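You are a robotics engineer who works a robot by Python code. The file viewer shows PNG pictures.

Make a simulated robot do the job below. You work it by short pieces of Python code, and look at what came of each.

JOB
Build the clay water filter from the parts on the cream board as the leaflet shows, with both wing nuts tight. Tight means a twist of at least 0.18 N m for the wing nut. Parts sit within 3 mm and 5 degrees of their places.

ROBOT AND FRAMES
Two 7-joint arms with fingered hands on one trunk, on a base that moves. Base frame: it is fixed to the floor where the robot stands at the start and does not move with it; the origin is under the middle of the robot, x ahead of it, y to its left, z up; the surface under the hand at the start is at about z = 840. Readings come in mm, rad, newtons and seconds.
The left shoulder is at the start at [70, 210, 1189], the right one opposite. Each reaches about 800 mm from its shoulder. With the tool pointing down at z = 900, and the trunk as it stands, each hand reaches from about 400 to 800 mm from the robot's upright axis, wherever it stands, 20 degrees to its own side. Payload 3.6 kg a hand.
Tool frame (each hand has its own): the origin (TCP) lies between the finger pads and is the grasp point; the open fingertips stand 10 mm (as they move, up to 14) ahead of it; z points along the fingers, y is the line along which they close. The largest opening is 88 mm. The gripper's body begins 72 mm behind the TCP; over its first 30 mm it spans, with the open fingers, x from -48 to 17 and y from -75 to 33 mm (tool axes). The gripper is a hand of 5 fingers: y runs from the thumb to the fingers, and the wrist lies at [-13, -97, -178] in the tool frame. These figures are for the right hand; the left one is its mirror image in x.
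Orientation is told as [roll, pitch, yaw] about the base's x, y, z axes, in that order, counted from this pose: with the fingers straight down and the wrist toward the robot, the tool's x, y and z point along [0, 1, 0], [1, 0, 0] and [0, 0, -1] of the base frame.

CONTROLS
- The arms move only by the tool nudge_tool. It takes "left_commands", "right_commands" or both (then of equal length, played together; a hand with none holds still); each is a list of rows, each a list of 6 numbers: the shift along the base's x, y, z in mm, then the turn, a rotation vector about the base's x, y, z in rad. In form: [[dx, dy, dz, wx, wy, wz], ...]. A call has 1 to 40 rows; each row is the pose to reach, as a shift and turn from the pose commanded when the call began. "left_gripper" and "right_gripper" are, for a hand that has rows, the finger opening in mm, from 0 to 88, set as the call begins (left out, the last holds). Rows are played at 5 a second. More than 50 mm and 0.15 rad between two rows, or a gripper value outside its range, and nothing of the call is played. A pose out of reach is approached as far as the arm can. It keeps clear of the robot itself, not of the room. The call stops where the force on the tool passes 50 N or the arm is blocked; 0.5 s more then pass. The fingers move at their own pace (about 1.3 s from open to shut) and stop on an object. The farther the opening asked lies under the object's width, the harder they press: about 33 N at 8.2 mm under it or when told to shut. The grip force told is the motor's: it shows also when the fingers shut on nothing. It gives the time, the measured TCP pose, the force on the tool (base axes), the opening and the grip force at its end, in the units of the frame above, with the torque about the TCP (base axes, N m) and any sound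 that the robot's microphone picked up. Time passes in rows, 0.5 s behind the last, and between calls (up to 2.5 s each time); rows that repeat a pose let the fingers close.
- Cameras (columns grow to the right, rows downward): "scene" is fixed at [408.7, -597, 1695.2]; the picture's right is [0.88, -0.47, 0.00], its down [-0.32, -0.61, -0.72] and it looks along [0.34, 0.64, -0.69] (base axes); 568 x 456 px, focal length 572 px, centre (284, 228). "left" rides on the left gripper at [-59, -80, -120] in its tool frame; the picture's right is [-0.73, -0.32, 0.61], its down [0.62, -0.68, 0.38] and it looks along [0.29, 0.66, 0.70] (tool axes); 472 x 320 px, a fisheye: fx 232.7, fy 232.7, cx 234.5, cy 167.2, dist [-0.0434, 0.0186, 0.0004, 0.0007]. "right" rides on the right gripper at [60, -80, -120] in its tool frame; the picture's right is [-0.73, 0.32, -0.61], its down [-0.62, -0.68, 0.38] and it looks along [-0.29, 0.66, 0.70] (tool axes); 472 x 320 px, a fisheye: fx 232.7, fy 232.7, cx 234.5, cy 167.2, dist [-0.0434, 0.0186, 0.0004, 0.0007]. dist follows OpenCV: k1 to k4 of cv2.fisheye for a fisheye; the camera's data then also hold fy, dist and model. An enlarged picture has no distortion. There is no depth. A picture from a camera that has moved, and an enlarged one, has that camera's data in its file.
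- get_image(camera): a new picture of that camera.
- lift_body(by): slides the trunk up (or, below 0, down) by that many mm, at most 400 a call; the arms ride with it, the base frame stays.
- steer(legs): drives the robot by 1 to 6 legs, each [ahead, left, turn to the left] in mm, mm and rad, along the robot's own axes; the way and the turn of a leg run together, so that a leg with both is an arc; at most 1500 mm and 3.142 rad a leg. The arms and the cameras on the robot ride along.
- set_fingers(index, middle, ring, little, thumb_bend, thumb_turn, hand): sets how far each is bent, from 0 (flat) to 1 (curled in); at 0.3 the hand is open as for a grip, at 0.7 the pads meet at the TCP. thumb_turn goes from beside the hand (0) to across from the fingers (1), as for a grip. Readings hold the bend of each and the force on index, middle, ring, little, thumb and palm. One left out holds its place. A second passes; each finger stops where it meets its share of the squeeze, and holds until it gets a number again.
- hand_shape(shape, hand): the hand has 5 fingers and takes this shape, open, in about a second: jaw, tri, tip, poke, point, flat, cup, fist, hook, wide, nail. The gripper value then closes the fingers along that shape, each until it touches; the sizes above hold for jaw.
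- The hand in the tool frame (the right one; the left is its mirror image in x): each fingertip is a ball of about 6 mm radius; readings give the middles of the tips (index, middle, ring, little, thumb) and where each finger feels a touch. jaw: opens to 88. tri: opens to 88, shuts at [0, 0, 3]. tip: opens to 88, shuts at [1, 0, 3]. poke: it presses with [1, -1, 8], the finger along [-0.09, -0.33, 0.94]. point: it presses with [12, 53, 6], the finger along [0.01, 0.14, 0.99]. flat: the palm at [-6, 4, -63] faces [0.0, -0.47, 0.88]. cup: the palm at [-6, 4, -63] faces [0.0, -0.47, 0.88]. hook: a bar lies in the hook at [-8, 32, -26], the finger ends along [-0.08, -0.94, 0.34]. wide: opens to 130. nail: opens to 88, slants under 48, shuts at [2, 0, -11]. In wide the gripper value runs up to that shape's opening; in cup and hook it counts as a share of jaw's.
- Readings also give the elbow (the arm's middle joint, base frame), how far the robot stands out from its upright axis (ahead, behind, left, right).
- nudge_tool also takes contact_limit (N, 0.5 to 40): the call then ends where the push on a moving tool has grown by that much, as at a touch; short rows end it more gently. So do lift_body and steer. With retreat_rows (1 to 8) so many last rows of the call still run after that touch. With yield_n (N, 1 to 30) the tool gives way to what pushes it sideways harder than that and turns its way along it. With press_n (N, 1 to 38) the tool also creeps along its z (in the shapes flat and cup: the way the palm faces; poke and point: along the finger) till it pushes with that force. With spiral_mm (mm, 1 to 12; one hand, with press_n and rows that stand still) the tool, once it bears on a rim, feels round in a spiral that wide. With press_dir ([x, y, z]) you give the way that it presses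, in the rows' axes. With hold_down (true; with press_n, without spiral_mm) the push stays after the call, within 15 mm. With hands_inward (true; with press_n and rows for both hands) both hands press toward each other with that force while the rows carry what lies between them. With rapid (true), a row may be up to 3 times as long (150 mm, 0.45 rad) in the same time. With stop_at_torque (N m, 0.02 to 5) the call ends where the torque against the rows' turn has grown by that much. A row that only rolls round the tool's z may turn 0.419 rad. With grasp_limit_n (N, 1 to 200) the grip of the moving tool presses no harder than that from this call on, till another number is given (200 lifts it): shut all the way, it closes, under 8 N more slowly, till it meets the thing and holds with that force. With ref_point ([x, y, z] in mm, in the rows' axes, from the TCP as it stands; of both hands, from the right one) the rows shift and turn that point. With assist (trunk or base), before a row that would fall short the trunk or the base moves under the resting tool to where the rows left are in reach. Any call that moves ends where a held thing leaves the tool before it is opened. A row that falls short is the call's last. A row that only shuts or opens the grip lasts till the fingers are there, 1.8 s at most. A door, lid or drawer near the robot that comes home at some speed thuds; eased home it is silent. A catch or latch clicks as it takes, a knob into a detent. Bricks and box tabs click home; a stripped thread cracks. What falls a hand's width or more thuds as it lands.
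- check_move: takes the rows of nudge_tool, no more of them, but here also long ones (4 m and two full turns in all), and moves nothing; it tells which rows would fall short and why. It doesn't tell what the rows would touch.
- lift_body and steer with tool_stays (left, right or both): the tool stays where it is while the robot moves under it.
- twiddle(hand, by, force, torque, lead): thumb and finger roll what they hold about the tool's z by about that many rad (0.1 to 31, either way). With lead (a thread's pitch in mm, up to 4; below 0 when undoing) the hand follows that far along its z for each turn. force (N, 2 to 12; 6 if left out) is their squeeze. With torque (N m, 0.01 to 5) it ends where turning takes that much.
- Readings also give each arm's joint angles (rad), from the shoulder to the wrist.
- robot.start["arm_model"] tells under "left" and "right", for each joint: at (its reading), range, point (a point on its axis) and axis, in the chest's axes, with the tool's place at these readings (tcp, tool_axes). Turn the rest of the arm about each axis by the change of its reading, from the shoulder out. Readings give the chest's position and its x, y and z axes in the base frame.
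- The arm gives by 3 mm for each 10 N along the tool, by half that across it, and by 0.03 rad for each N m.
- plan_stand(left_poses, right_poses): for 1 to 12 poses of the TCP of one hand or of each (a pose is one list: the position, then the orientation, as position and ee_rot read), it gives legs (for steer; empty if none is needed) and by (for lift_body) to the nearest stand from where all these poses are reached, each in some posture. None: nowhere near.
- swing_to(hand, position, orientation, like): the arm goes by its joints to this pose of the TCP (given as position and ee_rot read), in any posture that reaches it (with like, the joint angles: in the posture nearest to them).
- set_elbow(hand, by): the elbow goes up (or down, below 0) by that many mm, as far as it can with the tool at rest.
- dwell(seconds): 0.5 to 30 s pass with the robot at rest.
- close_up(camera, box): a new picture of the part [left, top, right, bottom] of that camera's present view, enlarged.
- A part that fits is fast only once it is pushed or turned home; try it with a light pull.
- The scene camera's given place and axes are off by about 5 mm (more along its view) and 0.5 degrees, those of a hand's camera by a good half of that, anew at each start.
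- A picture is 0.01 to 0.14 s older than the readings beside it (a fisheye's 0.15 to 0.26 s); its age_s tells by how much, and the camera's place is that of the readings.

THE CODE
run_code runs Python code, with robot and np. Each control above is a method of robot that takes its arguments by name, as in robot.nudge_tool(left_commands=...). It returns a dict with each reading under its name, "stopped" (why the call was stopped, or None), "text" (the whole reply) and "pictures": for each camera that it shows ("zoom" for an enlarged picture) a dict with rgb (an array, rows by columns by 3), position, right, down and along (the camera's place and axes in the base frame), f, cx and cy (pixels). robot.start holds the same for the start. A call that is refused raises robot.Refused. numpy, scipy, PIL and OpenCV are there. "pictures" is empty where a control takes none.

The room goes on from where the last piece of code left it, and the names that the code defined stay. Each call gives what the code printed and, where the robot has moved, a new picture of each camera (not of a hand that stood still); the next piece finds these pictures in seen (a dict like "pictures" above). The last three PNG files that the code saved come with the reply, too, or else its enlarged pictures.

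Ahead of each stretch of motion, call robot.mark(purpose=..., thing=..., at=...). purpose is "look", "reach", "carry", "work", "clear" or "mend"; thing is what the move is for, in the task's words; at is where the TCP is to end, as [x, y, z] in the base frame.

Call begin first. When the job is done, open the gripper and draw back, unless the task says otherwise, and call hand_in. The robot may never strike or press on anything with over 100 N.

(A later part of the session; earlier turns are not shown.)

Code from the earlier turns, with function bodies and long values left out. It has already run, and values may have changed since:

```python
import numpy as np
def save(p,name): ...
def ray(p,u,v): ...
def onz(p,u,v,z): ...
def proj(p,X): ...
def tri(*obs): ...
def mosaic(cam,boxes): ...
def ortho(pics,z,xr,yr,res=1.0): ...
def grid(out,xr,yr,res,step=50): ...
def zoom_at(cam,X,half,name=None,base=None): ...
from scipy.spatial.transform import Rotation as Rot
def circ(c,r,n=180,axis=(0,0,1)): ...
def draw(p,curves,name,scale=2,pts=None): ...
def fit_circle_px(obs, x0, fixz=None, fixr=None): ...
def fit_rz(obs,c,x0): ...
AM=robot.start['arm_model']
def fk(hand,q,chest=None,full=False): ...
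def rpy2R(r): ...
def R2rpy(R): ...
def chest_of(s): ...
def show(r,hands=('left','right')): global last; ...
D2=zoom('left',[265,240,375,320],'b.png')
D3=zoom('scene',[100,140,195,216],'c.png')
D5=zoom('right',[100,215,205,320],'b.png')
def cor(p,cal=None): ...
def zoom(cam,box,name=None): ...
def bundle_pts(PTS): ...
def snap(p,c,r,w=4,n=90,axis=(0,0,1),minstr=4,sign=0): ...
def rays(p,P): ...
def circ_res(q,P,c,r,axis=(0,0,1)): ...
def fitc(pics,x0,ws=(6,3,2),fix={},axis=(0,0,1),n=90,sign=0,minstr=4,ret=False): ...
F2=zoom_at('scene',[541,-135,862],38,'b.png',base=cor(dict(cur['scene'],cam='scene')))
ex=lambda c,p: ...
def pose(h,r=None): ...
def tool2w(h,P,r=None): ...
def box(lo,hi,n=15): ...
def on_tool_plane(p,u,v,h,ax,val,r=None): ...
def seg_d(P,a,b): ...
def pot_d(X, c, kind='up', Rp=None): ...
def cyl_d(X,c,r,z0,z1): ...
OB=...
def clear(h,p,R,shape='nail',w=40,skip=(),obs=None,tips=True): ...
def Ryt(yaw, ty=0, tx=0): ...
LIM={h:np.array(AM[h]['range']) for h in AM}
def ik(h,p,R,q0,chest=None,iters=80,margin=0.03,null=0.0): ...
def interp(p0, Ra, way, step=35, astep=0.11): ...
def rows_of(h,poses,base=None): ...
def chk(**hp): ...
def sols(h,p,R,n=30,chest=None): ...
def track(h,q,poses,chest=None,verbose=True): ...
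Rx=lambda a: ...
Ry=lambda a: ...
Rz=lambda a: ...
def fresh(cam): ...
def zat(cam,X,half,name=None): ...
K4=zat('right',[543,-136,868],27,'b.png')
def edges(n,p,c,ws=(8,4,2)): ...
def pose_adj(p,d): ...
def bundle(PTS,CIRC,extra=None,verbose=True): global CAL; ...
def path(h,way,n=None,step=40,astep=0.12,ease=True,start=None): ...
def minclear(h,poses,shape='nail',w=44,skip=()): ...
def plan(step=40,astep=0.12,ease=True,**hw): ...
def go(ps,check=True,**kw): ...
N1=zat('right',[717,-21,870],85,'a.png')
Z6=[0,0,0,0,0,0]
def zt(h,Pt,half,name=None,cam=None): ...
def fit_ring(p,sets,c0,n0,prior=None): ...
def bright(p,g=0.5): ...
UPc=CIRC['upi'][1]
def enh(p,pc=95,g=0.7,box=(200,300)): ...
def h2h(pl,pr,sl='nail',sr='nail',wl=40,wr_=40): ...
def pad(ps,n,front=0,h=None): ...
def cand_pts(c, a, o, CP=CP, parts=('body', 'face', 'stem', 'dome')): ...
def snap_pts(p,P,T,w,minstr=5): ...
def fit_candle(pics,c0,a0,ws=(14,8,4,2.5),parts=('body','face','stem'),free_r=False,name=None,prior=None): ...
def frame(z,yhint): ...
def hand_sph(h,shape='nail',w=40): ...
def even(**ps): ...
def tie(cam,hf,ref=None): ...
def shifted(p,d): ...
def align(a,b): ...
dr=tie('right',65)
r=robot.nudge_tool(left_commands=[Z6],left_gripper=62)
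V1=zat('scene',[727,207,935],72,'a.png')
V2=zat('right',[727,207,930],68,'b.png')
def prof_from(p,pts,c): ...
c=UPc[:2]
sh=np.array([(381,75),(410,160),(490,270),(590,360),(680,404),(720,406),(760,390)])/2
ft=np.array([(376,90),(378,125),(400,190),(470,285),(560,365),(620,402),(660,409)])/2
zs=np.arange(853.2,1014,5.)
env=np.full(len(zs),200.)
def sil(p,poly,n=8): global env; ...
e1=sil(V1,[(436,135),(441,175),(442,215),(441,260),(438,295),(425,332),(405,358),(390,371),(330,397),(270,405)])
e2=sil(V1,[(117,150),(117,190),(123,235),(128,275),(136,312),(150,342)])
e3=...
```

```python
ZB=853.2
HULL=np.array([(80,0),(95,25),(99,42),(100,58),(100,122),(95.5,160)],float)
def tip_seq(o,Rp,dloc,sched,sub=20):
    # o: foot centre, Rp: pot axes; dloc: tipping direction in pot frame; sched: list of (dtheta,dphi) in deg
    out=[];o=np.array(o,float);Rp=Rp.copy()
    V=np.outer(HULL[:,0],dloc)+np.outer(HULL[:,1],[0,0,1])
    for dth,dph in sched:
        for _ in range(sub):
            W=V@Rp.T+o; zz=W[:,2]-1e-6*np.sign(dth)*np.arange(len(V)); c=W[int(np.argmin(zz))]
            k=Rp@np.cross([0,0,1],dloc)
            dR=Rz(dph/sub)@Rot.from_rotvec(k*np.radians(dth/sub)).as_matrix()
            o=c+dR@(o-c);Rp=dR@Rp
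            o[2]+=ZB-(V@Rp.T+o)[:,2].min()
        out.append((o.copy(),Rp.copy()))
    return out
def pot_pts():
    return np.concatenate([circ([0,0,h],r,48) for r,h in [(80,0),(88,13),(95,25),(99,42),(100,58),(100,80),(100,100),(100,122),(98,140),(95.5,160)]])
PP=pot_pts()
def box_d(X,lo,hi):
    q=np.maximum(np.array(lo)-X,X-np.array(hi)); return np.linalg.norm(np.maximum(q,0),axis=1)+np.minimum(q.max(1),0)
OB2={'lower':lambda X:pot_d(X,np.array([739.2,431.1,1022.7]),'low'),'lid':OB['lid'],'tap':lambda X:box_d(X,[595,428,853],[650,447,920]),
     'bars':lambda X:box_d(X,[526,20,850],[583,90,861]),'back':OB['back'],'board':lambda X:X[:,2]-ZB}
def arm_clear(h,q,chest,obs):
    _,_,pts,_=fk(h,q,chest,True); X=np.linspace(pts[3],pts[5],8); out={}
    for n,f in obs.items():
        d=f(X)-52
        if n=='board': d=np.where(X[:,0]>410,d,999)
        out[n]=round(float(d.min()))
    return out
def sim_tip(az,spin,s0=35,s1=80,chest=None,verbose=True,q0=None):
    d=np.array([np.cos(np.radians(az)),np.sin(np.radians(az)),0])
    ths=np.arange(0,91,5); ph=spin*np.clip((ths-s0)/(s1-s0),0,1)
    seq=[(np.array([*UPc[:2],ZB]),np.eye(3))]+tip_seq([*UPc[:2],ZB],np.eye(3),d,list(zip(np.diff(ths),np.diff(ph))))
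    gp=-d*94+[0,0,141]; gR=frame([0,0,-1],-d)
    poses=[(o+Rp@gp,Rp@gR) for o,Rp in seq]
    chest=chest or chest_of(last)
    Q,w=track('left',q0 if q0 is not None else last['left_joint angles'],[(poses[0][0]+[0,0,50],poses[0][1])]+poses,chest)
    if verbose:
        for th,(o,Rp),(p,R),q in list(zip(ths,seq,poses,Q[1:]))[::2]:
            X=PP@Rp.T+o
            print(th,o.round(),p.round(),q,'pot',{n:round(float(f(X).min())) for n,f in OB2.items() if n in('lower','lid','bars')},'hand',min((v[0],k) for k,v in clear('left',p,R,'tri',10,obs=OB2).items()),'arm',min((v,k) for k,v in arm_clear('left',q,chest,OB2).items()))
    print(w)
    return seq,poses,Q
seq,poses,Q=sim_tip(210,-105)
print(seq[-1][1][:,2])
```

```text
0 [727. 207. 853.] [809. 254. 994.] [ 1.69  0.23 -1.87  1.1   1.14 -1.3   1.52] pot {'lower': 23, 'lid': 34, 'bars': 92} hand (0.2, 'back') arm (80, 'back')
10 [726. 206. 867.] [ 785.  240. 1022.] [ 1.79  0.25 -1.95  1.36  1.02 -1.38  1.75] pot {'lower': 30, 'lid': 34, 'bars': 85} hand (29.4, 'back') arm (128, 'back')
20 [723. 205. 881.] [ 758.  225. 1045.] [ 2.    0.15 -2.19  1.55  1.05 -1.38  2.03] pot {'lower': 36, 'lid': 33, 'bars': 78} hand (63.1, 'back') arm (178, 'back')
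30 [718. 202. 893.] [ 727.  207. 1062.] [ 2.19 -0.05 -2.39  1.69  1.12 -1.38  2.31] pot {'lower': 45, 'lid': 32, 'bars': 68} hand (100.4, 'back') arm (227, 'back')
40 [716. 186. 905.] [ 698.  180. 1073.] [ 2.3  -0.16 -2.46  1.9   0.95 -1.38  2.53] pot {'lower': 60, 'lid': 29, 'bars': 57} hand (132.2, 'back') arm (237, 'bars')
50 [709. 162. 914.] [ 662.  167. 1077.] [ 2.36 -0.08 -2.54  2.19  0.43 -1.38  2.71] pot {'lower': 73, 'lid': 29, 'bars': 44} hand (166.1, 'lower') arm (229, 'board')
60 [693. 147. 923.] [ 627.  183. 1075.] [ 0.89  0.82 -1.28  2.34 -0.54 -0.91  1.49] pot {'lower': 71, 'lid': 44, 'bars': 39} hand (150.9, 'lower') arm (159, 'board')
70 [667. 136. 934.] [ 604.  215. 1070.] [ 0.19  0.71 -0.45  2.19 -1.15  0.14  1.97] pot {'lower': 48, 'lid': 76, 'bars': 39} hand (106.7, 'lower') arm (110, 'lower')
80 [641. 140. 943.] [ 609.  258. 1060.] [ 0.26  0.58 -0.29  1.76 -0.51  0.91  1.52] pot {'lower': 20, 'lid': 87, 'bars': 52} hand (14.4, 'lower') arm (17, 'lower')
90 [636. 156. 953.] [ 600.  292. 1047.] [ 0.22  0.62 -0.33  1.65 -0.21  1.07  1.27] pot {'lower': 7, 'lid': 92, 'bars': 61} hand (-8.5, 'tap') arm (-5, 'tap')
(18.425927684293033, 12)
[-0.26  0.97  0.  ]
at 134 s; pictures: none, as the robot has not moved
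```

```python
def arm_sols(h,p,R,chest,psis=np.radians(np.arange(-180,180,6))):
    # closed form over the elbow angle; returns list of (psi,branch,q)
    m=AM[h]; c,Rc=chest; pl=Rc.T@(p-c); Rl=Rc.T@R
    K=KIN[h]; W=pl+Rl@K['wt']; S_=K['S']; L=np.linalg.norm(W-S_)
    q4=np.interp(-L,-K['Ls'],K['q4s'],left=np.nan,right=np.nan)
    if np.isnan(q4): return []
    ax=K['ax']; R4=Rot.from_rotvec(ax[3]*(q4-K['at'][3])).as_matrix(); W0=K['E']+R4@(K['W']-K['E'])-S_; u=(W-S_)/L
    # reference: elbow lowest
    Ra=align(W0,u); e=Ra@(K['E']-S_); e-=(e@u)*u; dn=np.array([0,0,-1.]);dn-=(dn@u)*u; a0=np.arctan2(u@np.cross(e,dn),e@dn)
    out=[]
    for ip,ps in enumerate(psis):
        Rs=Rot.from_rotvec(u*(a0+ps)).as_matrix()@Ra
        for b1,d1 in enumerate(decomp(Rs,ax[0],ax[1],ax[2])):
            Rw=(Rs@R4).T@Rl@K['Rt'].T
            for b2,d2 in enumerate(decomp(Rw,ax[4],ax[5],ax[6])):
                q=K['at']+np.r_[d1,q4-K['at'][3],d2]; mid=LIM[h].mean(1); q=(q-mid+np.pi)%(2*np.pi)-np.pi+mid
                mg=np.minimum(q-LIM[h][:,0],LIM[h][:,1]-q).min()
                if mg>0: out.append((ip,q,mg))
    return out
def decomp(R,a,b,c):
    # R = Ra(t1) Rb(t2) Rc(t3)
    v=R@c; A_=a@c-(a@b)*(b@c); B_=a@np.cross(b,c); C_=a@v-(a@b)*(b@c); n=np.hypot(A_,B_)
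    if abs(C_)>n: return []
    out=[]
    for sg in (1,-1):
        t2=np.arctan2(B_,A_)+sg*np.arccos(C_/n); R2=Rot.from_rotvec(b*t2).as_matrix(); w=R2@c
        t1=np.arctan2(a@np.cross(w,v),w@v-(a@w)*(a@v)); R3=(Rot.from_rotvec(a*t1).as_matrix()@R2).T@R
        out.append((t1,t2,Rot.from_matrix(R3).as_rotvec()@c))
    return out
KIN={}
for h in AM:
    m=AM[h]; ax=np.array(m['axis'],float); ax/=np.linalg.norm(ax,axis=1)[:,None]; pt=np.array(m['point'],float); Rt=np.array(m['tool_axes']).T; U,_,Vt=np.linalg.svd(Rt);Rt=U@Vt
    K=dict(ax=ax,S=pt[1],E=pt[3],W=pt[5],Rt=Rt,at=np.array(m['at']),wt=Rt.T@(pt[5]-np.array(m['tcp'])))
    K['q4s']=np.linspace(0.3,2.513,100); K['Ls']=np.array([np.linalg.norm(K['E']+Rot.from_rotvec(ax[3]*(q-K['at'][3])).as_matrix()@(K['W']-K['E'])-K['S']) for q in K['q4s']]); KIN[h]=K
s=arm_sols('left',*pose('left'),chest_of(last)); print(len(s),min(s,key=lambda t:np.abs(t[1]-last['left_joint angles']).max()),last['left_joint angles'],KIN['left']['Ls'][[0,3,6,10,-1]])
for az,spin,s0,s1 in [(210,-105,60,85),(225,-120,55,85),(225,-120,65,85),(235,-130,60,85),(225,-115,70,85)]:
    d=np.array([np.cos(np.radians(az)),np.sin(np.radians(az)),0]); ths=np.arange(0,91,2.5); ph=spin*np.clip((ths-s0)/(s1-s0),0,1)
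    seq=tip_seq([*UPc[:2],ZB],np.eye(3),d,list(zip(np.diff(ths),np.diff(ph))))
    gp=-d*94+[0,0,141]; gR=frame([0,0,-1],-d)
    print(az,spin,s0,s1,seq[-1][0],seq[-1][1][:,2],{n:round(min(float(f(PP@Rp.T+o).min()) for o,Rp in seq)) for n,f in OB2.items() if n in('lower','lid','bars')},min(min((v[0],k) for k,v in clear('left',o+Rp@gp,Rp@gR,'tri',10,obs=OB2).items()) for o,Rp in seq))
```

```text
24 (50, array([ 1.84,  0.23, -2.1 ,  1.56,  1.1 , -1.05,  1.71]), np.float64(0.3615125327380433)) [1.852, 0.234, -2.098, 1.571, 1.1, -1.059, 1.712] [599.93 598.53 596.46 592.66 240.73]
210 -105 60 85 [630.37 123.29 953.2 ] [-0.26  0.97  0.  ] {'lower': 25, 'lid': 25, 'bars': 23} (-8.8, 'tap')
225 -120 55 85 [643.04 107.75 953.2 ] [-0.26  0.97  0.  ] {'lower': 25, 'lid': 12, 'bars': 20} (-16.4, 'tap')
225 -120 65 85 [645.26  96.98 953.2 ] [-0.26  0.97  0.  ] {'lower': 25, 'lid': 9, 'bars': 16} (-13.7, 'tap')
235 -130 60 85 [660.81  86.47 953.2 ] [-0.26  0.97  0.  ] {'lower': 25, 'lid': 1, 'bars': 18} (-12.1, 'tap')
225 -115 70 85 [647.11  92.7  953.2 ] [-0.34  0.94  0.  ] {'lower': 25, 'lid': 9, 'bars': 12} (7.7, 'tap')
at 134 s; pictures: none, as the robot has not moved
```

```python
def chest_at(x,y,lift=0,yaw=0):
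    return np.array([x+4.5,y+0.5,1189.5+lift]),Rz(yaw)@np.array(last['chest axes']).T
def roll_R(m,rho):
    m=np.array(m,float);m/=np.linalg.norm(m); up=np.array([0,0,1.]);up-=(up@m)*m;up/=np.linalg.norm(up)
    return frame(m,-(Rot.from_rotvec(-m*np.radians(rho)).as_matrix()@up))
PS=np.radians(np.arange(-180,180,10))
def feas(h,p,R,chest,mg=0.08):
    s=[t for t in arm_sols(h,p,R,chest,PS) if t[2]>mg and t[1][1]<1.9]
    return s
for ang in (0,15,25):
  m=np.array([-np.sin(np.radians(ang)),np.cos(np.radians(ang)),0])
  for (bx,by,lf) in [(129,159,0),(129,159,-100),(129,159,100),(129,80,0),(80,159,0),(129,230,0)]:
    ch=chest_at(bx,by,lf); s=''
    for P in (np.array([638,132,963.]),np.array([568,114,943.])):
        s+=''.join('#' if feas('right',P,roll_R(m,rho),ch) else '.' for rho in range(120,-121,-15))+'   '
    print(ang,(bx,by,lf),s)
```

```text
0 (129, 159, 0) ############.....   #############....   
0 (129, 159, -100) ############.....   #############....   
0 (129, 159, 100) ############.....   #############....   
0 (129, 80, 0) #############....   ##############...   
0 (80, 159, 0) ###########......   ############.....   
0 (129, 230, 0) ###########......   ############.....   
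15 (129, 159, 0) ###########......   ############.....   
15 (129, 159, -100) ##########.......   ###########......   
15 (129, 159, 100) ##########.......   ###########......   
15 (129, 80, 0) ###########......   ############.....   
15 (80, 159, 0) ##########.......   ###########......   
15 (129, 230, 0) ##########.......   ###########......   
25 (129, 159, 0) ##########.......   ###########......   
25 (129, 159, -100) #########........   ##########.......   
25 (129, 159, 100) .########........   ###########......   
25 (129, 80, 0) ##########.......   ###########......   
25 (80, 159, 0) #########........   ##########.......   
25 (129, 230, 0) #########........   ##########.......
at 134 s; pictures: none, as the robot has not moved
```

```python
def tip_plan(az,spin,s0,s1,dth=5,o0=None):
    d=np.array([np.cos(np.radians(az)),np.sin(np.radians(az)),0]); ths=np.arange(0,90.1,dth); ph=spin*np.clip((ths-s0)/(s1-s0),0,1)
    o0=np.array([*UPc[:2],ZB]) if o0 is None else o0
    seq=[(o0,np.eye(3))]+tip_seq(o0,np.eye(3),d,list(zip(np.diff(ths),np.diff(ph))))
    gp=-d*94+[0,0,141]; gR=frame([0,0,-1],-d)
    return ths,seq,[(o+Rp@gp,Rp@gR) for o,Rp in seq]
def elbow_map(h,poses,ch,labels=None):
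    for i,(p,R) in enumerate(poses):
        s=feas(h,p,R,ch,0.04); row=[' ']*36
        for ip,q,mg in s: row[ip]='-' if (q[5]<0 and row[ip]==' ') else ('+' if row[ip]==' ' else '*')
        print(('%5s'%labels[i] if labels is not None else i),'|'+''.join(row)+'|')
ths,seq,poses=tip_plan(200,-95,45,82)
print(seq[-1][0],seq[-1][1][:,2],{n:round(min(float(f(PP@Rp.T+o).min()) for o,Rp in seq)) for n,f in OB2.items() if n in('lower','lid','bars')},min(min((v[0],k) for k,v in clear('left',p,R,'tri',10,obs=OB2).items()) for p,R in poses[1:]))
for lf in (0,-100):
    print('lift',lf); elbow_map('left',poses,chest_at(129,159,lf),ths)
```

```text
[626.83 162.84 953.2 ] [-0.26  0.97 -0.  ] {'lower': 6, 'lid': 34, 'bars': 40} (1.0, 'tap')
lift 0
  0.0 |                           ******   |
  5.0 |                            *****   |
 10.0 |                            *****   |
 15.0 |                             *****  |
 20.0 |                              ****  |
 25.0 |                               ***  |
 30.0 |                                **  |
 35.0 |                                 ** |
 40.0 |                                  * |
 45.0 |                  *                 |
 50.0 |                 ***                |
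 55.0 |                -******             |
 60.0 |                ----*******         |
 65.0 |                ***---********      |
 70.0 |                ***************     |
 75.0 |                ********+*++++*     |
 80.0 |                  ******++*****     |
 85.0 |                   ****+++*****     |
 90.0 |                   ****+++****      |
lift -100
  0.0 |                            ******  |
  5.0 |                             *****  |
 10.0 |                             *****  |
 15.0 |                              ****  |
 20.0 |                               ***  |
 25.0 |                               **** |
 30.0 |                                *** |
 35.0 |                                 ** |
 40.0 |                                  **|
 45.0 |*                                  *|
 50.0 |*                                  *|
 55.0 |                  -*                |
 60.0 |                 ----------         |
 65.0 |                                    |
 70.0 |                ****--*--*****      |
 75.0 |                ********+*++++      |
 80.0 |                 *******++****      |
 85.0 |                 ******+++*****     |
 90.0 |                 ******++******     |
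at 134 s; pictures: none, as the robot has not moved
```

```python
for az,spin,s0,s1 in [(200,-95,65,85),(200,-92,72,86),(205,-98,70,86),(210,-100,72,86),(215,-105,72,86)]:
    ths,seq,poses=tip_plan(az,spin,s0,s1,dth=2)
    print(az,spin,s0,s1,seq[-1][0],seq[-1][1][:,2],{n:round(min(float(f(PP@Rp.T+o).min()) for o,Rp in seq)) for n,f in OB2.items() if n in('lower','lid','bars')},min(min((v[0],k) for k,v in clear('left',p,R,'tri',10,obs=OB2).items()) for p,R in poses[3:]))
ths,seq,poses=tip_plan(208,-99,70,86,dth=2)
idx=list(range(0,35,5))+list(range(35,46))
for b in [(129,40,0),(129,-20,0),(100,20,0),(100,20,80)]:
    print(b); elbow_map('left',[poses[i] for i in idx],chest_at(*b),[ths[i] for i in idx])
```

```text
200 -95 65 85 [621.41 139.38 953.2 ] [-0.26  0.97  0.  ] {'lower': 23, 'lid': 34, 'bars': 29} (-1.5, 'tap')
200 -92 72 86 [620.53 133.22 953.2 ] [-0.31  0.95  0.  ] {'lower': 23, 'lid': 34, 'bars': 25} (10.5, 'back')
205 -98 70 86 [623.85 125.71 953.2 ] [-0.29  0.96  0.  ] {'lower': 23, 'lid': 34, 'bars': 21} (5.4, 'tap')
210 -100 72 86 [629.65 114.27 953.2 ] [-0.34  0.94  0.  ] {'lower': 23, 'lid': 28, 'bars': 14} (15.2, 'tap')
215 -105 72 86 [634.72 105.23 953.2 ] [-0.34  0.94 -0.  ] {'lower': 23, 'lid': 21, 'bars': 13} (12.6, 'tap')
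(129, 40, 0)
  0.0 |                           ******   |
 10.0 |                            *****   |
 20.0 |                              ***   |
 30.0 |                                *   |
 40.0 |                 *                  |
 50.0 |                 **                 |
 60.0 |                ****                |
 70.0 |                ****                |
 72.0 |               *******              |
 74.0 |               -********            |
 76.0 |                                    |
 78.0 |                *************       |
 80.0 |                 *****+*******      |
 82.0 |                *******++*++++*     |
 84.0 |                  *****+++****+     |
 86.0 |                    ***++++***      |
 88.0 |                    ***++++***      |
 90.0 |                    ***+++***       |
(129, -20, 0)
  0.0 |    -         -           ******    |
 10.0 |                           *****    |
 20.0 |                             ***    |
 30.0 |                -              *    |
 40.0 |                 **                 |
 50.0 |                 ***                |
 60.0 |                *****               |
 70.0 |                *****               |
 72.0 |               ********             |
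 74.0 |                                    |
 76.0 |                                    |
 78.0 |                 *****+*******      |
 80.0 |                *******++++*** *    |
 82.0 |                 ******+++***+ +    |
 84.0 |                   ****++++****     |
 86.0 |                     **++++**       |
 88.0 |                      *++++*        |
 90.0 |                      *++++         |
(100, 20, 0)
  0.0 |    *         -*          *******   |
 10.0 |                           ******   |
 20.0 |                *            ****   |
 30.0 |                 *             **   |
 40.0 |                 **                 |
 50.0 |                 ***                |
 60.0 |                 ***                |
 70.0 |                *****               |
 72.0 |                ******              |
 74.0 |                -********           |
 76.0 |                ***********         |
 78.0 |                **************      |
 80.0 |                *******++******     |
 82.0 |                 ******++**++++     |
 84.0 |                  *****+++*****     |
 86.0 |                    ***++++***      |
 88.0 |                    ***++++**       |
 90.0 |                     **+++**        |
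(100, 20, 80)
  0.0 |    *         ****-----**********   |
 10.0 |                ***      ********   |
 20.0 |                ***         ****    |
 30.0 |                 ***           *    |
 40.0 |                 ***                |
 50.0 |                *****               |
 60.0 |                *****               |
 70.0 |               ******               |
 72.0 |               *******              |
 74.0 |               **********           |
 76.0 |                **+********         |
 78.0 |                *****+*******       |
 80.0 |                ******++++*****     |
 82.0 |                 ******++**++++     |
 84.0 |                   ****+++****      |
 86.0 |                       ++++         |
 88.0 |                                    |
 90.0 |                                    |
at 134 s; pictures: none, as the robot has not moved
```

```python
def pot_at(C,az,th,azl):
    # C: ground point of the foot edge, az: world azimuth it tips toward, th: tilt, azl: tipping azimuth in the pot frame
    d=np.array([np.cos(np.radians(azl)),np.sin(np.radians(azl)),0]); D=np.array([np.cos(np.radians(az)),np.sin(np.radians(az)),0])
    Rp=Rot.from_rotvec(np.cross([0,0,1],D)*np.radians(th)).as_matrix()@Rz(az-azl)
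    V=np.outer(HULL[:,0],d)+np.outer(HULL[:,1],[0,0,1]); W=V@Rp.T; i=int(np.argmin(W[:,2]-1e-6*np.arange(len(V))*(th<89.9))) if th<89.9 else 3
    s=np.r_[0,np.cumsum(np.linalg.norm(np.diff(HULL,axis=0),axis=1))][i]
    return np.array([C[0],C[1],ZB])+s*D-W[i],Rp
def drag_plan(C0,azl,keys):
    # keys: list of (drag mm, az, tilt); dense integration
    out=[];C=np.array(C0,float);prev=(0,azl,0)
    for s,az,th in keys:
        for t in np.linspace(0,1,11)[1:]:
            a=prev[1]+t*(az-prev[1]); C=C-(s-prev[0])/10*np.array([np.cos(np.radians(a)),np.sin(np.radians(a))])
            out.append((C.copy(),a,prev[2]+t*(th-prev[2])))
        prev=(s,az,th)
    return out
azl=20.
dl_=np.array([np.cos(np.radians(azl)),np.sin(np.radians(azl)),0]); C0=UPc[:2]+80*dl_[:2]
keys=[(0,20,4),(50,20,12),(120,24,18),(190,38,22),(240,58,30),(240,95,45),(240,95,60),(240,95,90)]
st_=drag_plan(C0,azl,keys)
gp=-dl_*94+[0,0,141]; gR=frame([0,0,-1],dl_)
seq=[pot_at(C,a,th,azl) for C,a,th in [(C0,azl,0)]+st_]; poses=[(o+Rp@gp,Rp@gR) for o,Rp in seq]
PPd=np.concatenate([circ([0,0,h],r,120) for r,h in [(80,0),(88,13),(95,25),(99,42),(100,58),(100,80),(100,100),(100,122),(98,140),(95.5,160)]])
for i in range(0,len(seq),5):
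    o,Rp=seq[i]; print(([(C0,azl,0)]+st_)[i],o.round(),poses[i][0].round(),{n:round(float(f(PPd@Rp.T+o).min())) for n,f in OB2.items() if n in('lower','lid','bars')},min((v[0],k) for k,v in clear('left',*poses[i],'tri',10,obs=OB2).items()))
for b in [(129,159,100),(129,60,100),(129,60,200),(129,60,0)]:
    print(b); elbow_map('left',poses[::5],chest_at(*b))
```

```text
(array([802.42, 234.34]), 20.0, 0) [727. 207. 853.] [639. 175. 994.] {'lower': 22, 'lid': 34, 'bars': 92} (129.7, 'lower')
(array([802.42, 234.34]), np.float64(20.0), np.float64(2.0)) [727. 207. 856.] [ 644.  177. 1000.] {'lower': 21, 'lid': 36, 'bars': 95} (126.5, 'lower')
(array([802.42, 234.34]), np.float64(20.0), np.float64(4.0)) [727. 207. 859.] [ 649.  178. 1006.] {'lower': 20, 'lid': 38, 'bars': 97} (123.2, 'lower')
(array([778.93, 225.79]), np.float64(20.0), np.float64(8.0)) [704. 199. 864.] [ 635.  174. 1017.] {'lower': 27, 'lid': 35, 'bars': 82} (132.6, 'lower')
(array([755.43, 217.24]), np.float64(20.0), np.float64(12.0)) [682. 190. 870.] [ 623.  169. 1027.] {'lower': 34, 'lid': 32, 'bars': 67} (141.9, 'lower')
(array([722.8 , 204.58]), np.float64(22.0), np.float64(15.0)) [651. 176. 874.] [ 601.  155. 1034.] {'lower': 51, 'lid': 27, 'bars': 44} (164.0, 'lower')
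(array([690.64, 190.79]), np.float64(24.0), np.float64(18.0)) [621. 160. 878.] [ 579.  141. 1041.] {'lower': 70, 'lid': 26, 'bars': 36} (173.4, 'bars')
(array([659.81, 174.26]), np.float64(31.0), np.float64(20.0)) [595. 136. 881.] [ 561.  115. 1045.] {'lower': 94, 'lid': 21, 'bars': 36} (172.1, 'bars')
(array([631.23, 154.1 ]), np.float64(38.0), np.float64(22.0)) [573. 108. 883.] [ 546.   87. 1049.] {'lower': 120, 'lid': 18, 'bars': 36} (174.2, 'bars')
(array([613.26, 136.75]), np.float64(48.0), np.float64(26.0)) [565.  83. 888.] [ 550.   66. 1056.] {'lower': 135, 'lid': 13, 'bars': 45} (180.7, 'bars')
(array([598.59, 116.55]), np.float64(58.0), np.float64(30.0)) [562.  58. 893.] [ 556.   49. 1062.] {'lower': 150, 'lid': 10, 'bars': 31} (186.2, 'bars')
(array([598.59, 116.55]), np.float64(76.5), np.float64(37.5)) [584.  55. 902.] [ 586.   66. 1071.] {'lower': 134, 'lid': 14, 'bars': 20} (192.7, 'lid')
(array([598.59, 116.55]), np.float64(95.0), np.float64(45.0)) [604.  60. 910.] [ 601.   93. 1076.] {'lower': 119, 'lid': 27, 'bars': 10} (167.1, 'back')
(array([598.59, 116.55]), np.float64(95.0), np.float64(52.5)) [603.  68. 917.] [ 598.  122. 1077.] {'lower': 105, 'lid': 33, 'bars': 13} (171.4, 'back')
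(array([598.59, 116.55]), np.float64(95.0), np.float64(60.0)) [602.  77. 923.] [ 596.  152. 1075.] {'lower': 94, 'lid': 39, 'bars': 16} (160.4, 'lower')
(array([598.59, 116.55]), np.float64(95.0), np.float64(75.0)) [600.  97. 938.] [ 591.  208. 1066.] {'lower': 73, 'lid': 53, 'bars': 24} (112.2, 'lower')
(array([598.59, 116.55]), np.float64(95.0), np.float64(90.0)) [598. 121. 953.] [ 586.  262. 1047.] {'lower': 52, 'lid': 67, 'bars': 33} (73.5, 'lower')
(129, 159, 100)
0 |                              ****  |
1 |                             *****  |
2 |                             *****  |
3 |                             *****  |
4 |                             *****  |
5 |                             *****  |
6 |                             ****** |
7 |                              ***** |
8 |                              ***** |
9 |                              ***** |
10 |                              ***** |
11 |                             ****** |
12 |                            +++***  |
13 |                           +++****  |
14 |                          *******   |
15 |                        ********    |
16 |                       *******+     |
(129, 60, 100)
0 |                             ****   |
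1 |                             ****   |
2 |                             ****   |
3 |                             ****   |
4 |                             ****   |
5 |                             ****   |
6 |                             ****   |
7 |                             *****  |
8 |                              ****  |
9 |                              ****  |
10 |                             *****  |
11 |                             *****  |
12 |                            *****   |
13 |                           *****    |
14 |                          ******    |
15 |                         ******     |
16 |                        ******+     |
(129, 60, 200)
0 |                **          ****    |
1 |                *          *****    |
2 |                           *****    |
3 |                           *****    |
4 |                           *****    |
5 |                            ****    |
6 |                            ****    |
7 |                             ****   |
8 |                             ****   |
9 |                             ****   |
10 |                            *****   |
11 |                            *****   |
12 |                           ******   |
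13 |                          ******    |
14 |                         *******    |
15 |                        *******     |
16 |                        ******++    |
(129, 60, 0)
0 |                              ***   |
1 |                              ***   |
2 |                             ****   |
3 |                             ****   |
4 |                             ****   |
5 |                              ***   |
6 |                              ****  |
7 |                              ****  |
8 |                              ***** |
9 |                               **** |
10 |                              ***** |
11 |                              ****  |
12 |                             ****   |
13 |                            *****   |
14 |                           *****    |
15 |                         *****      |
16 |                         *****      |
at 134 s; pictures: none, as the robot has not moved
```

```python
N2=np.array([556.2,376.5]); N1=np.array([544.0,-139.0])
for lf in (0,100):
    print(lf); elbow_map('right',[(np.array([*N2,866]),Ryt(y)) for y in (-21,-10,0,10,20,30)]+[(np.array([*N2,960]),Ryt(y)) for y in (0,20)]+[(np.array([540,200,1000.]),Ryt(15)),pose('right')],chest_at(129,159,lf))
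s=arm_sols('right',*pose('right'),chest_of(last),PS); print(min(s,key=lambda t:np.abs(t[1]-last['right_joint angles']).max()))
s=arm_sols('left',*pose('left'),chest_of(last),PS); print(min(s,key=lambda t:np.abs(t[1]-last['left_joint angles']).max()))
```

```text
0
0 |                                    |
1 |                                    |
2 |                                    |
3 |        *                           |
4 |       ****                         |
5 |      *******                       |
6 |                                    |
7 |     ****                           |
8 |********                            |
9 |       ********                     |
100
0 |                                    |
1 |                                    |
2 |                                    |
3 |         ***-----                   |
4 |        ****------                  |
5 |       *****------                  |
6 |                                    |
7 |       ****                         |
8 |  *******                           |
9 |       *********                    |
(10, array([ 0.29,  1.4 , -0.24,  2.35,  1.46, -0.69,  1.14]), np.float64(0.16609960990283623))
(30, array([ 1.84,  0.23, -2.1 ,  1.56,  1.1 , -1.05,  1.71]), np.float64(0.3615125327380433))
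at 134 s; pictures: none, as the robot has not moved
```

```python
robot.mark(purpose='clear',thing='filter candle',at=[729,173,1068])
r=robot.lift_body(by=100); show(r); print(r['chest position'])
robot.mark(purpose='reach',thing='wing nut',at=[556,376,866])
r=robot.hand_shape(shape='tip',hand='right'); print(r['right_fingertips']); last=r
Rn=Ryt(22)
pr=path('right',[([530,180,1040],Rx(15)@Ryt(18)),([548,345,960],Rn),([*N2,900],Rn)],step=38)
OB['upper']=lambda X:pot_d(X,np.array([727.2,207,1012.7]))
OBa=dict(OB2,upper=OB['upper'])
print([min((v[0],k) for k,v in clear('right',*q,'nail',34,obs=OBa).items()) for q in pr]); print(h2h([pose('left')]*len(pr),pr,'tri','nail'))
chk(right=pr);
```

```text
t 135.4 stopped: None
left pos [729.1, 171.6, 1066.7] rot [-0.031, -0.039, 0.138] F [-0.5, 0.3, -0.2] M [-0.02, -0.04, -0.01] w 62.5 gf 0.1
   q [1.857, 0.232, -2.103, 1.566, 1.107, -1.054, 1.71] ff [0.0, 0.0, 0.0, 0.0, 0.0, 0.1]
right pos [558.6, -21.1, 1179.5] rot [0.876, 0.004, -0.002] F [-0.3, 0.3, 0.4] M [-0.02, 0.0, -0.01] w 75.1 gf 0.1
   q [0.276, 1.431, -0.23, 2.354, 1.484, -0.665, 1.136] ff [0.1, 0.0, 0.0, 0.0, 0.0, 0.1]
[133.2, 159.0, 1288.3]
[[1.1, 47.1, 2.4], [-8.1, -2.3, -35.9], [-20.7, -5.9, -47.4], [-31.1, -6.6, -52.7], [0.3, -50.0, 0.8]]
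[(229.9, 'upper'), (203.0, 'upper'), (177.1, 'upper'), (152.2, 'upper'), (128.5, 'upper'), (107.3, 'upper'), (89.6, 'upper'), (76.9, 'upper'), (70.6, 'upper'), (66.7, 'upper'), (63.5, 'upper'), (67.2, 'upper'), (63.6, 'lower'), (50.8, 'lower'), (36.0, 'tap'), (27.5, 'tap')]
[100, 83, 67, 62, 67, 75, 75, 82, 80, 77, 81, 95, 115, 137, 153, 161]
every row is in reach
right fingertips at the last pose, as now bent (base frame): [[599.0, 396.0, 897.0], [557.0, 369.0, 936.0], [558.0, 356.0, 947.0], [560.0, 347.0, 952.0], [509.0, 359.0, 899.0]]
at 136 s; pictures: scene, right, left
```

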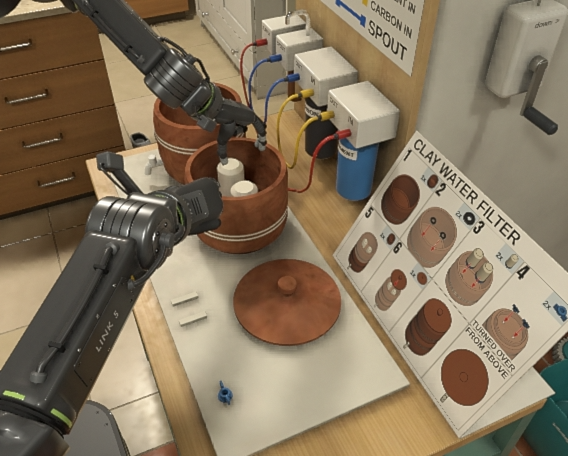

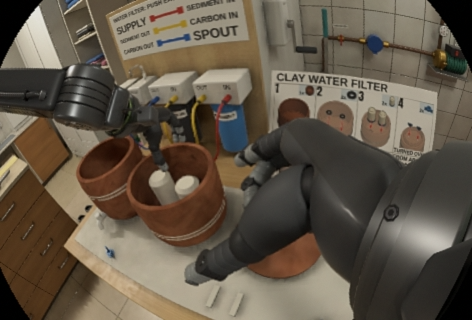

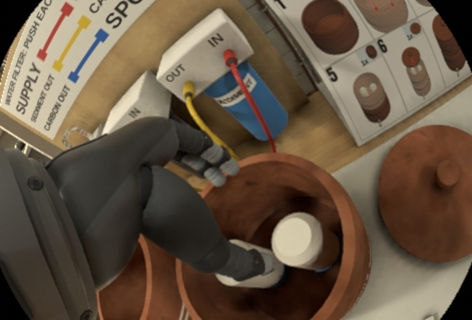

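```python
r=go({'right':pr},right_gripper=32); print(r['right_fingertips'])
X3=zat('right',[*N2,868],40,'a.png')
print(fitc([X3],[*N2,866.7,5.3],fix={2:866.7,3:5.3},ws=(14,6,3),n=40),fitc([X3],[*N2,855.6,11.9],fix={2:855.6,3:11.9},ws=(14,6,3),n=40))
draw(cor(X3),[circ([*N2,866.7],5.3,30),circ([*N2,866.7],8.7,40),circ([*N2,855.6],11.9,40)],'a.png')
```

```text
t 140.9 stopped: None
right pos [556.7, 378.2, 902.2] rot [0.002, -0.002, 0.389] F [-0.4, -0.8, 1.0] M [0.02, 0.01, -0.01] w 31.6 gf 0.1
   q [0.997, -0.206, -1.672, 1.312, 0.386, -1.25, 1.33] ff [0.0, 0.0, 0.1, 0.0, 0.1, 0.1]
TEXT: right joints allow a turn about the tool's z of: [0.349, -1.745]
[[0.4, 22.2, 2.9], [-6.2, -3.6, -39.3], [-20.7, -5.9, -47.4], [-31.3, -7.8, -52.3], [0.1, -22.6, 3.0]]
(array([556.44, 377.12, 866.7 ,   5.3 ]), [(39, 0.1)]) (array([556.69, 376.84, 855.6 ,  11.9 ]), [(25, 0.15)])
at 141 s; pictures: scene, right, a.png
```

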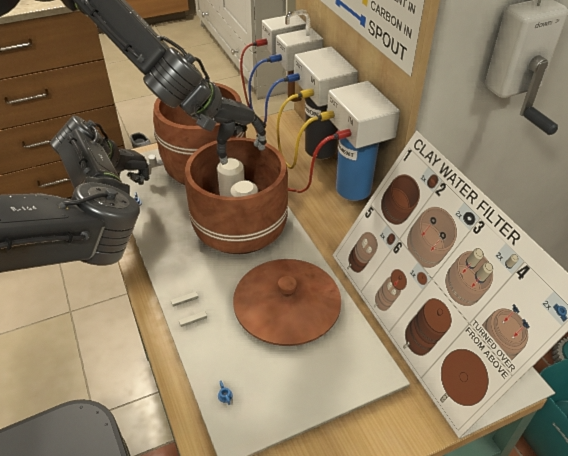

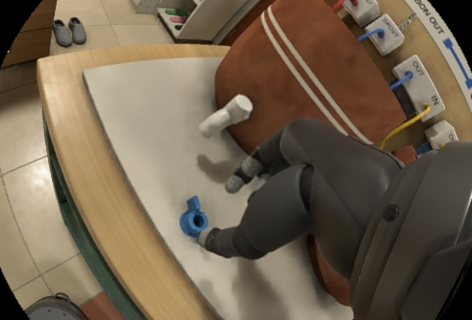

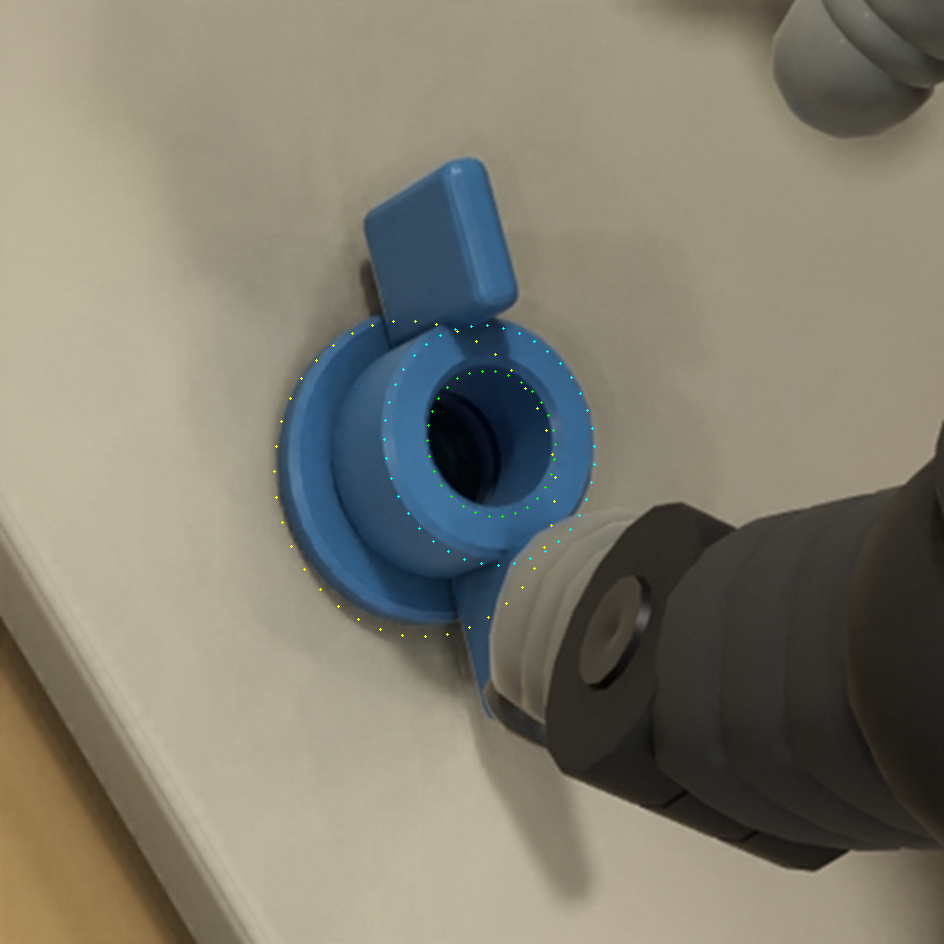

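```python
pR,RR_=pose('right'); tg=np.array([556.5,377.0,865.5])-RR_@[0.3,-0.3,0]
r=go({'right':path('right',[(tg,RR_)],step=11)},contact_limit=3)
pR,RR_=pose('right')
X3=zat('right',[*N2,864],36)
f=fitc([X3],[556.5,377,855.6,11.9],fix={2:855.6,3:11.9},ws=(14,6,3),n=40); print(f,RR_.T@(f[0][:3]-pR))
f2=fitc([X3],[556.5,377,866.7,5.3],fix={2:866.7,3:5.3},ws=(14,6,3),n=40); print(f2,RR_.T@(f2[0][:3]-pR))
draw(cor(X3),[circ(f2[0][:3],5.3,30),circ(f2[0][:3],8.7,40),circ(f[0][:3],11.9,40)],'a.png')
```

```text
t 143.0 stopped: None
right pos [554.2, 377.2, 863.1] rot [0.002, -0.002, 0.389] F [0.2, 1.7, 0.6] M [-0.02, -0.03, 0.02] w 31.6 gf 0.1
   q [0.873, -0.215, -1.634, 1.211, 0.272, -1.18, 1.274] ff [0.0, 0.0, 0.0, 0.0, 0.0, 0.1]
TEXT: right joints allow a turn about the tool's z of: [0.175, -1.047]
(array([556.18, 377.85, 855.6 ,  11.9 ]), [(21, 0.12)]) [-0.16  2.06  7.5 ]
(array([556.65, 376.26, 866.7 ,   5.3 ]), [(20, 0.16)]) [-1.8   1.91 -3.6 ]
at 143 s; pictures: scene, right, a.png
```

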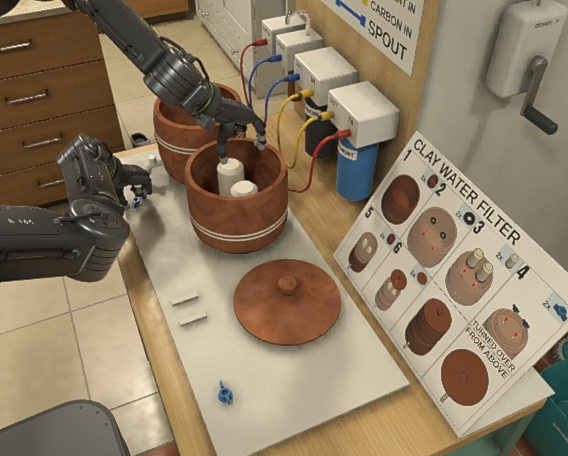

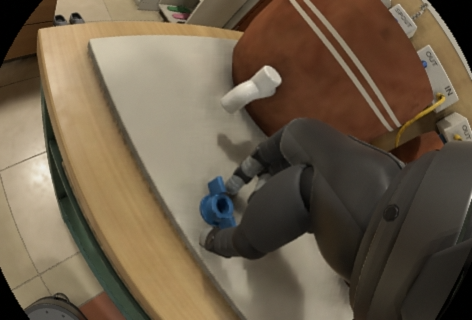

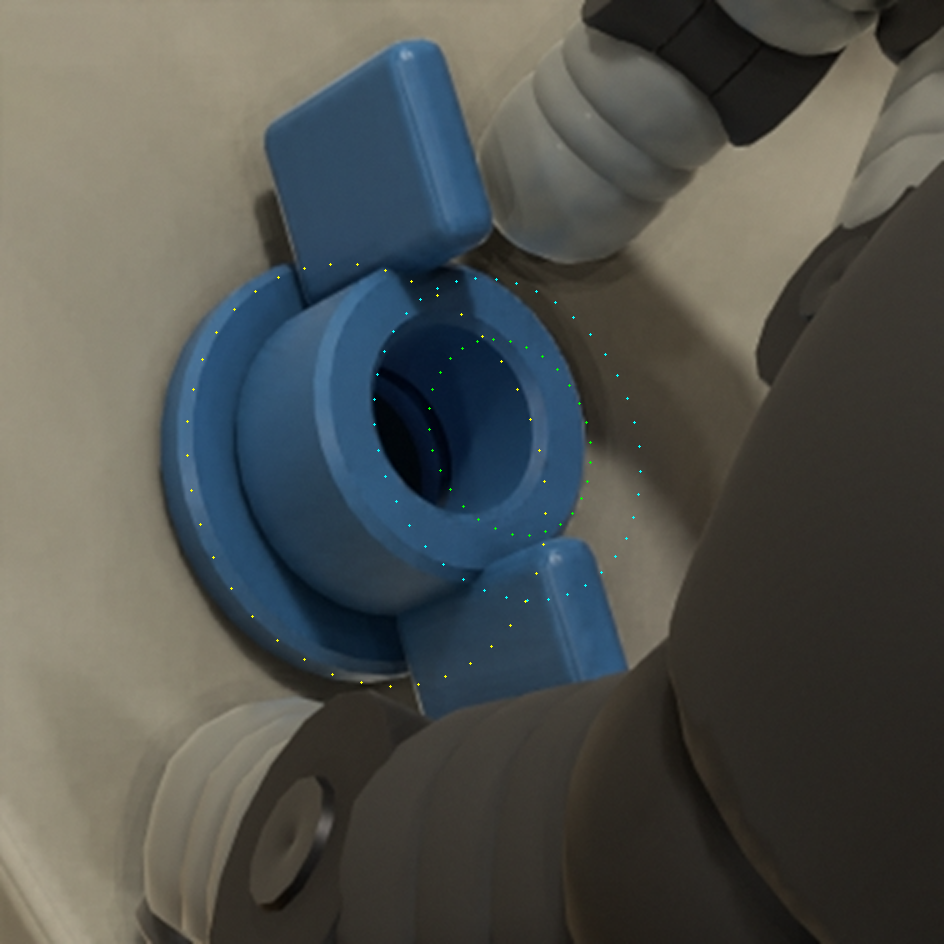

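```python
b=on_tool_plane(X3,458/2,413/2,'right',2,-3.5); print(b)
hub=np.array([(450,264),(520,290),(570,365),(586,440),(570,520),(470,568),(400,548),(340,480),(314,385),(335,310)])/2
x,e=fit_circle_px([(cor(X3),hub)],[556,377,866.7,9],fixz=866.7); print(x,e,RR_.T@(x[:3]*[1,1,0]+[0,0,866.7]-pR))
d=RR_@np.array([b[0]-0.3,b[1]+0.3,0])+[0,0,2.2]; print(d)
r=robot.nudge_tool(right_commands=[[*d,0,0,0]]); show(r,['right'])
robot.mark(purpose='work',thing='wing nut',at=[556,377,865.5])
r=robot.nudge_tool(right_commands=[Z6],right_gripper=0,grasp_limit_n=12); show(r,['right']); print(r['right_fingertips'])
X3=zt('right',[0,0,3],36,'a.png')
```

```text
[ 1.48  1.06 -3.5 ]
[554.49 379.14 866.7    8.57] 0.19301079955503034 [ 1.69  1.01 -3.59]
[0.81 1.6  2.21]
t 143.6 stopped: None
right pos [555.5, 377.6, 866.2] rot [0.002, -0.002, 0.389] F [-0.4, -0.5, 0.3] M [-0.01, -0.03, 0.01] w 31.6 gf 0.1
   q [0.874, -0.216, -1.63, 1.213, 0.272, -1.185, 1.272] ff [0.0, 0.0, 0.0, 0.0, 0.1, 0.1]
TEXT: right joints allow a turn about the tool's z of: [0.175, -1.571]
t 145.3 stopped: None
right pos [555.7, 377.8, 866.3] rot [0.002, -0.002, 0.389] F [0.6, 0.5, 0.8] M [-0.02, -0.01, -0.01] w 13.3 gf 5.3
   q [0.874, -0.218, -1.628, 1.211, 0.272, -1.183, 1.272] ff [4.6, 0.0, 0.0, 0.1, 4.6, 0.0]
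TEXT: right joints allow a turn about the tool's z of: [0.175, -1.571]
[[-0.3, 11.7, 2.8], [-6.6, -2.6, -45.9], [-21.1, -5.5, -52.1], [-29.9, -7.2, -55.1], [-0.3, -13.4, 2.4]]
at 145 s; pictures: scene, right, a.png
```

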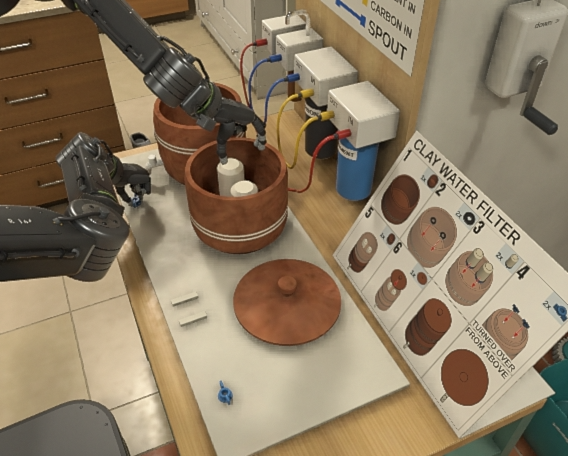

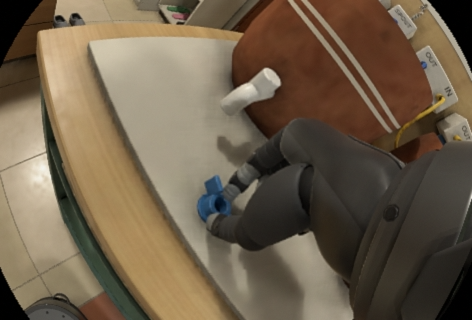

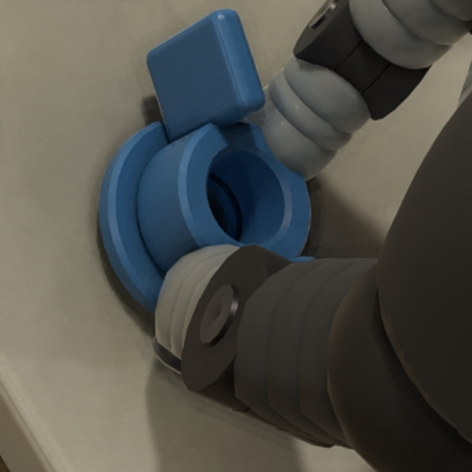

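```python
r=robot.dwell(seconds=0.5); show(r,['right'])
pR,RR_=pose('right'); p,R=pose('left')
gp=-dl_*91.5+[0,0,141]; o0=np.array([*UPc[:2],ZB]); pg=o0+gp
WAITR=(np.array([560,-190,990.]),roll_R([0,1,-0.25],60))
pr=path('right',[(pR+[0,0,30],RR_),([535,330,960],RR_),([520,150,990],Rx(25)@Ryt(12)),([530,-60,1000],Rx(55)@Ryt(0)),WAITR],step=38)
pl=path('left',[(pg+[12,5,62],gR),(pg+[0,0,45],gR)],step=25)
pl=pad(pl,len(pr),front=len(pr)-len(pl),h='left')
print(len(pr),h2h(pl,pr,'tri','nail'),[min((v[0],k) for k,v in clear('right',*q,'nail',14,obs=OBa).items())[0] for q in pr])
robot.mark(purpose='carry',thing='wing nut',at=[560,-190,990])
r=go({'left':pl,'right':pr},left_gripper=36)
X3=zt('right',[0,0,3],36,'a.png')
```

```text
t 145.8 stopped: None
right pos [555.8, 377.9, 866.3] rot [0.002, -0.002, 0.389] F [0.0, -0.2, 0.3] M [0.02, -0.01, -0.01] w 14.0 gf 5.6
   q [0.874, -0.218, -1.628, 1.211, 0.272, -1.183, 1.272] ff [4.5, 0.1, 0.0, 0.1, 4.5, 0.0]
21 [170, 148, 129, 111, 100, 101, 112, 130, 133, 144, 156, 173, 196, 222, 247, 265, 283, 293, 299, 301, 302] [25.5, 47.5, 71.8, 74.6, 67.8, 68.8, 69.8, 74.5, 86.4, 104.2, 127.1, 138.3, 137.3, 132.6, 127.1, 121.5, 115.6, 109.4, 103.1, 98.6, 96.4]
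t 150.5 stopped: None
left pos [639.6, 173.8, 1037.3] rot [0.004, -0.003, 0.341] F [0.1, 0.3, -0.8] M [0.01, -0.04, 0.02] w 36.9 gf 0.0
   q [1.845, 0.201, -2.11, 1.829, 1.093, -1.318, 2.11] ff [0.0, 0.0, 0.0, 0.0, 0.0, 0.0]
right pos [561.4, -192.9, 988.5] rot [1.293, 0.511, -0.138] F [0.3, -0.3, -0.3] M [-0.01, 0.0, -0.02] w 15.3 gf 5.4
   q [1.124, 1.482, -1.826, 1.583, -0.033, 0.684, 2.92] ff [3.7, 0.0, 0.0, 0.0, 4.0, 0.0]
TEXT: left joints allow a turn about the tool's z of: [1.222, -1.222] | right joints allow a turn about the tool's z of: [0.0, -1.047]
at 151 s; pictures: scene, right, left, a.png
```

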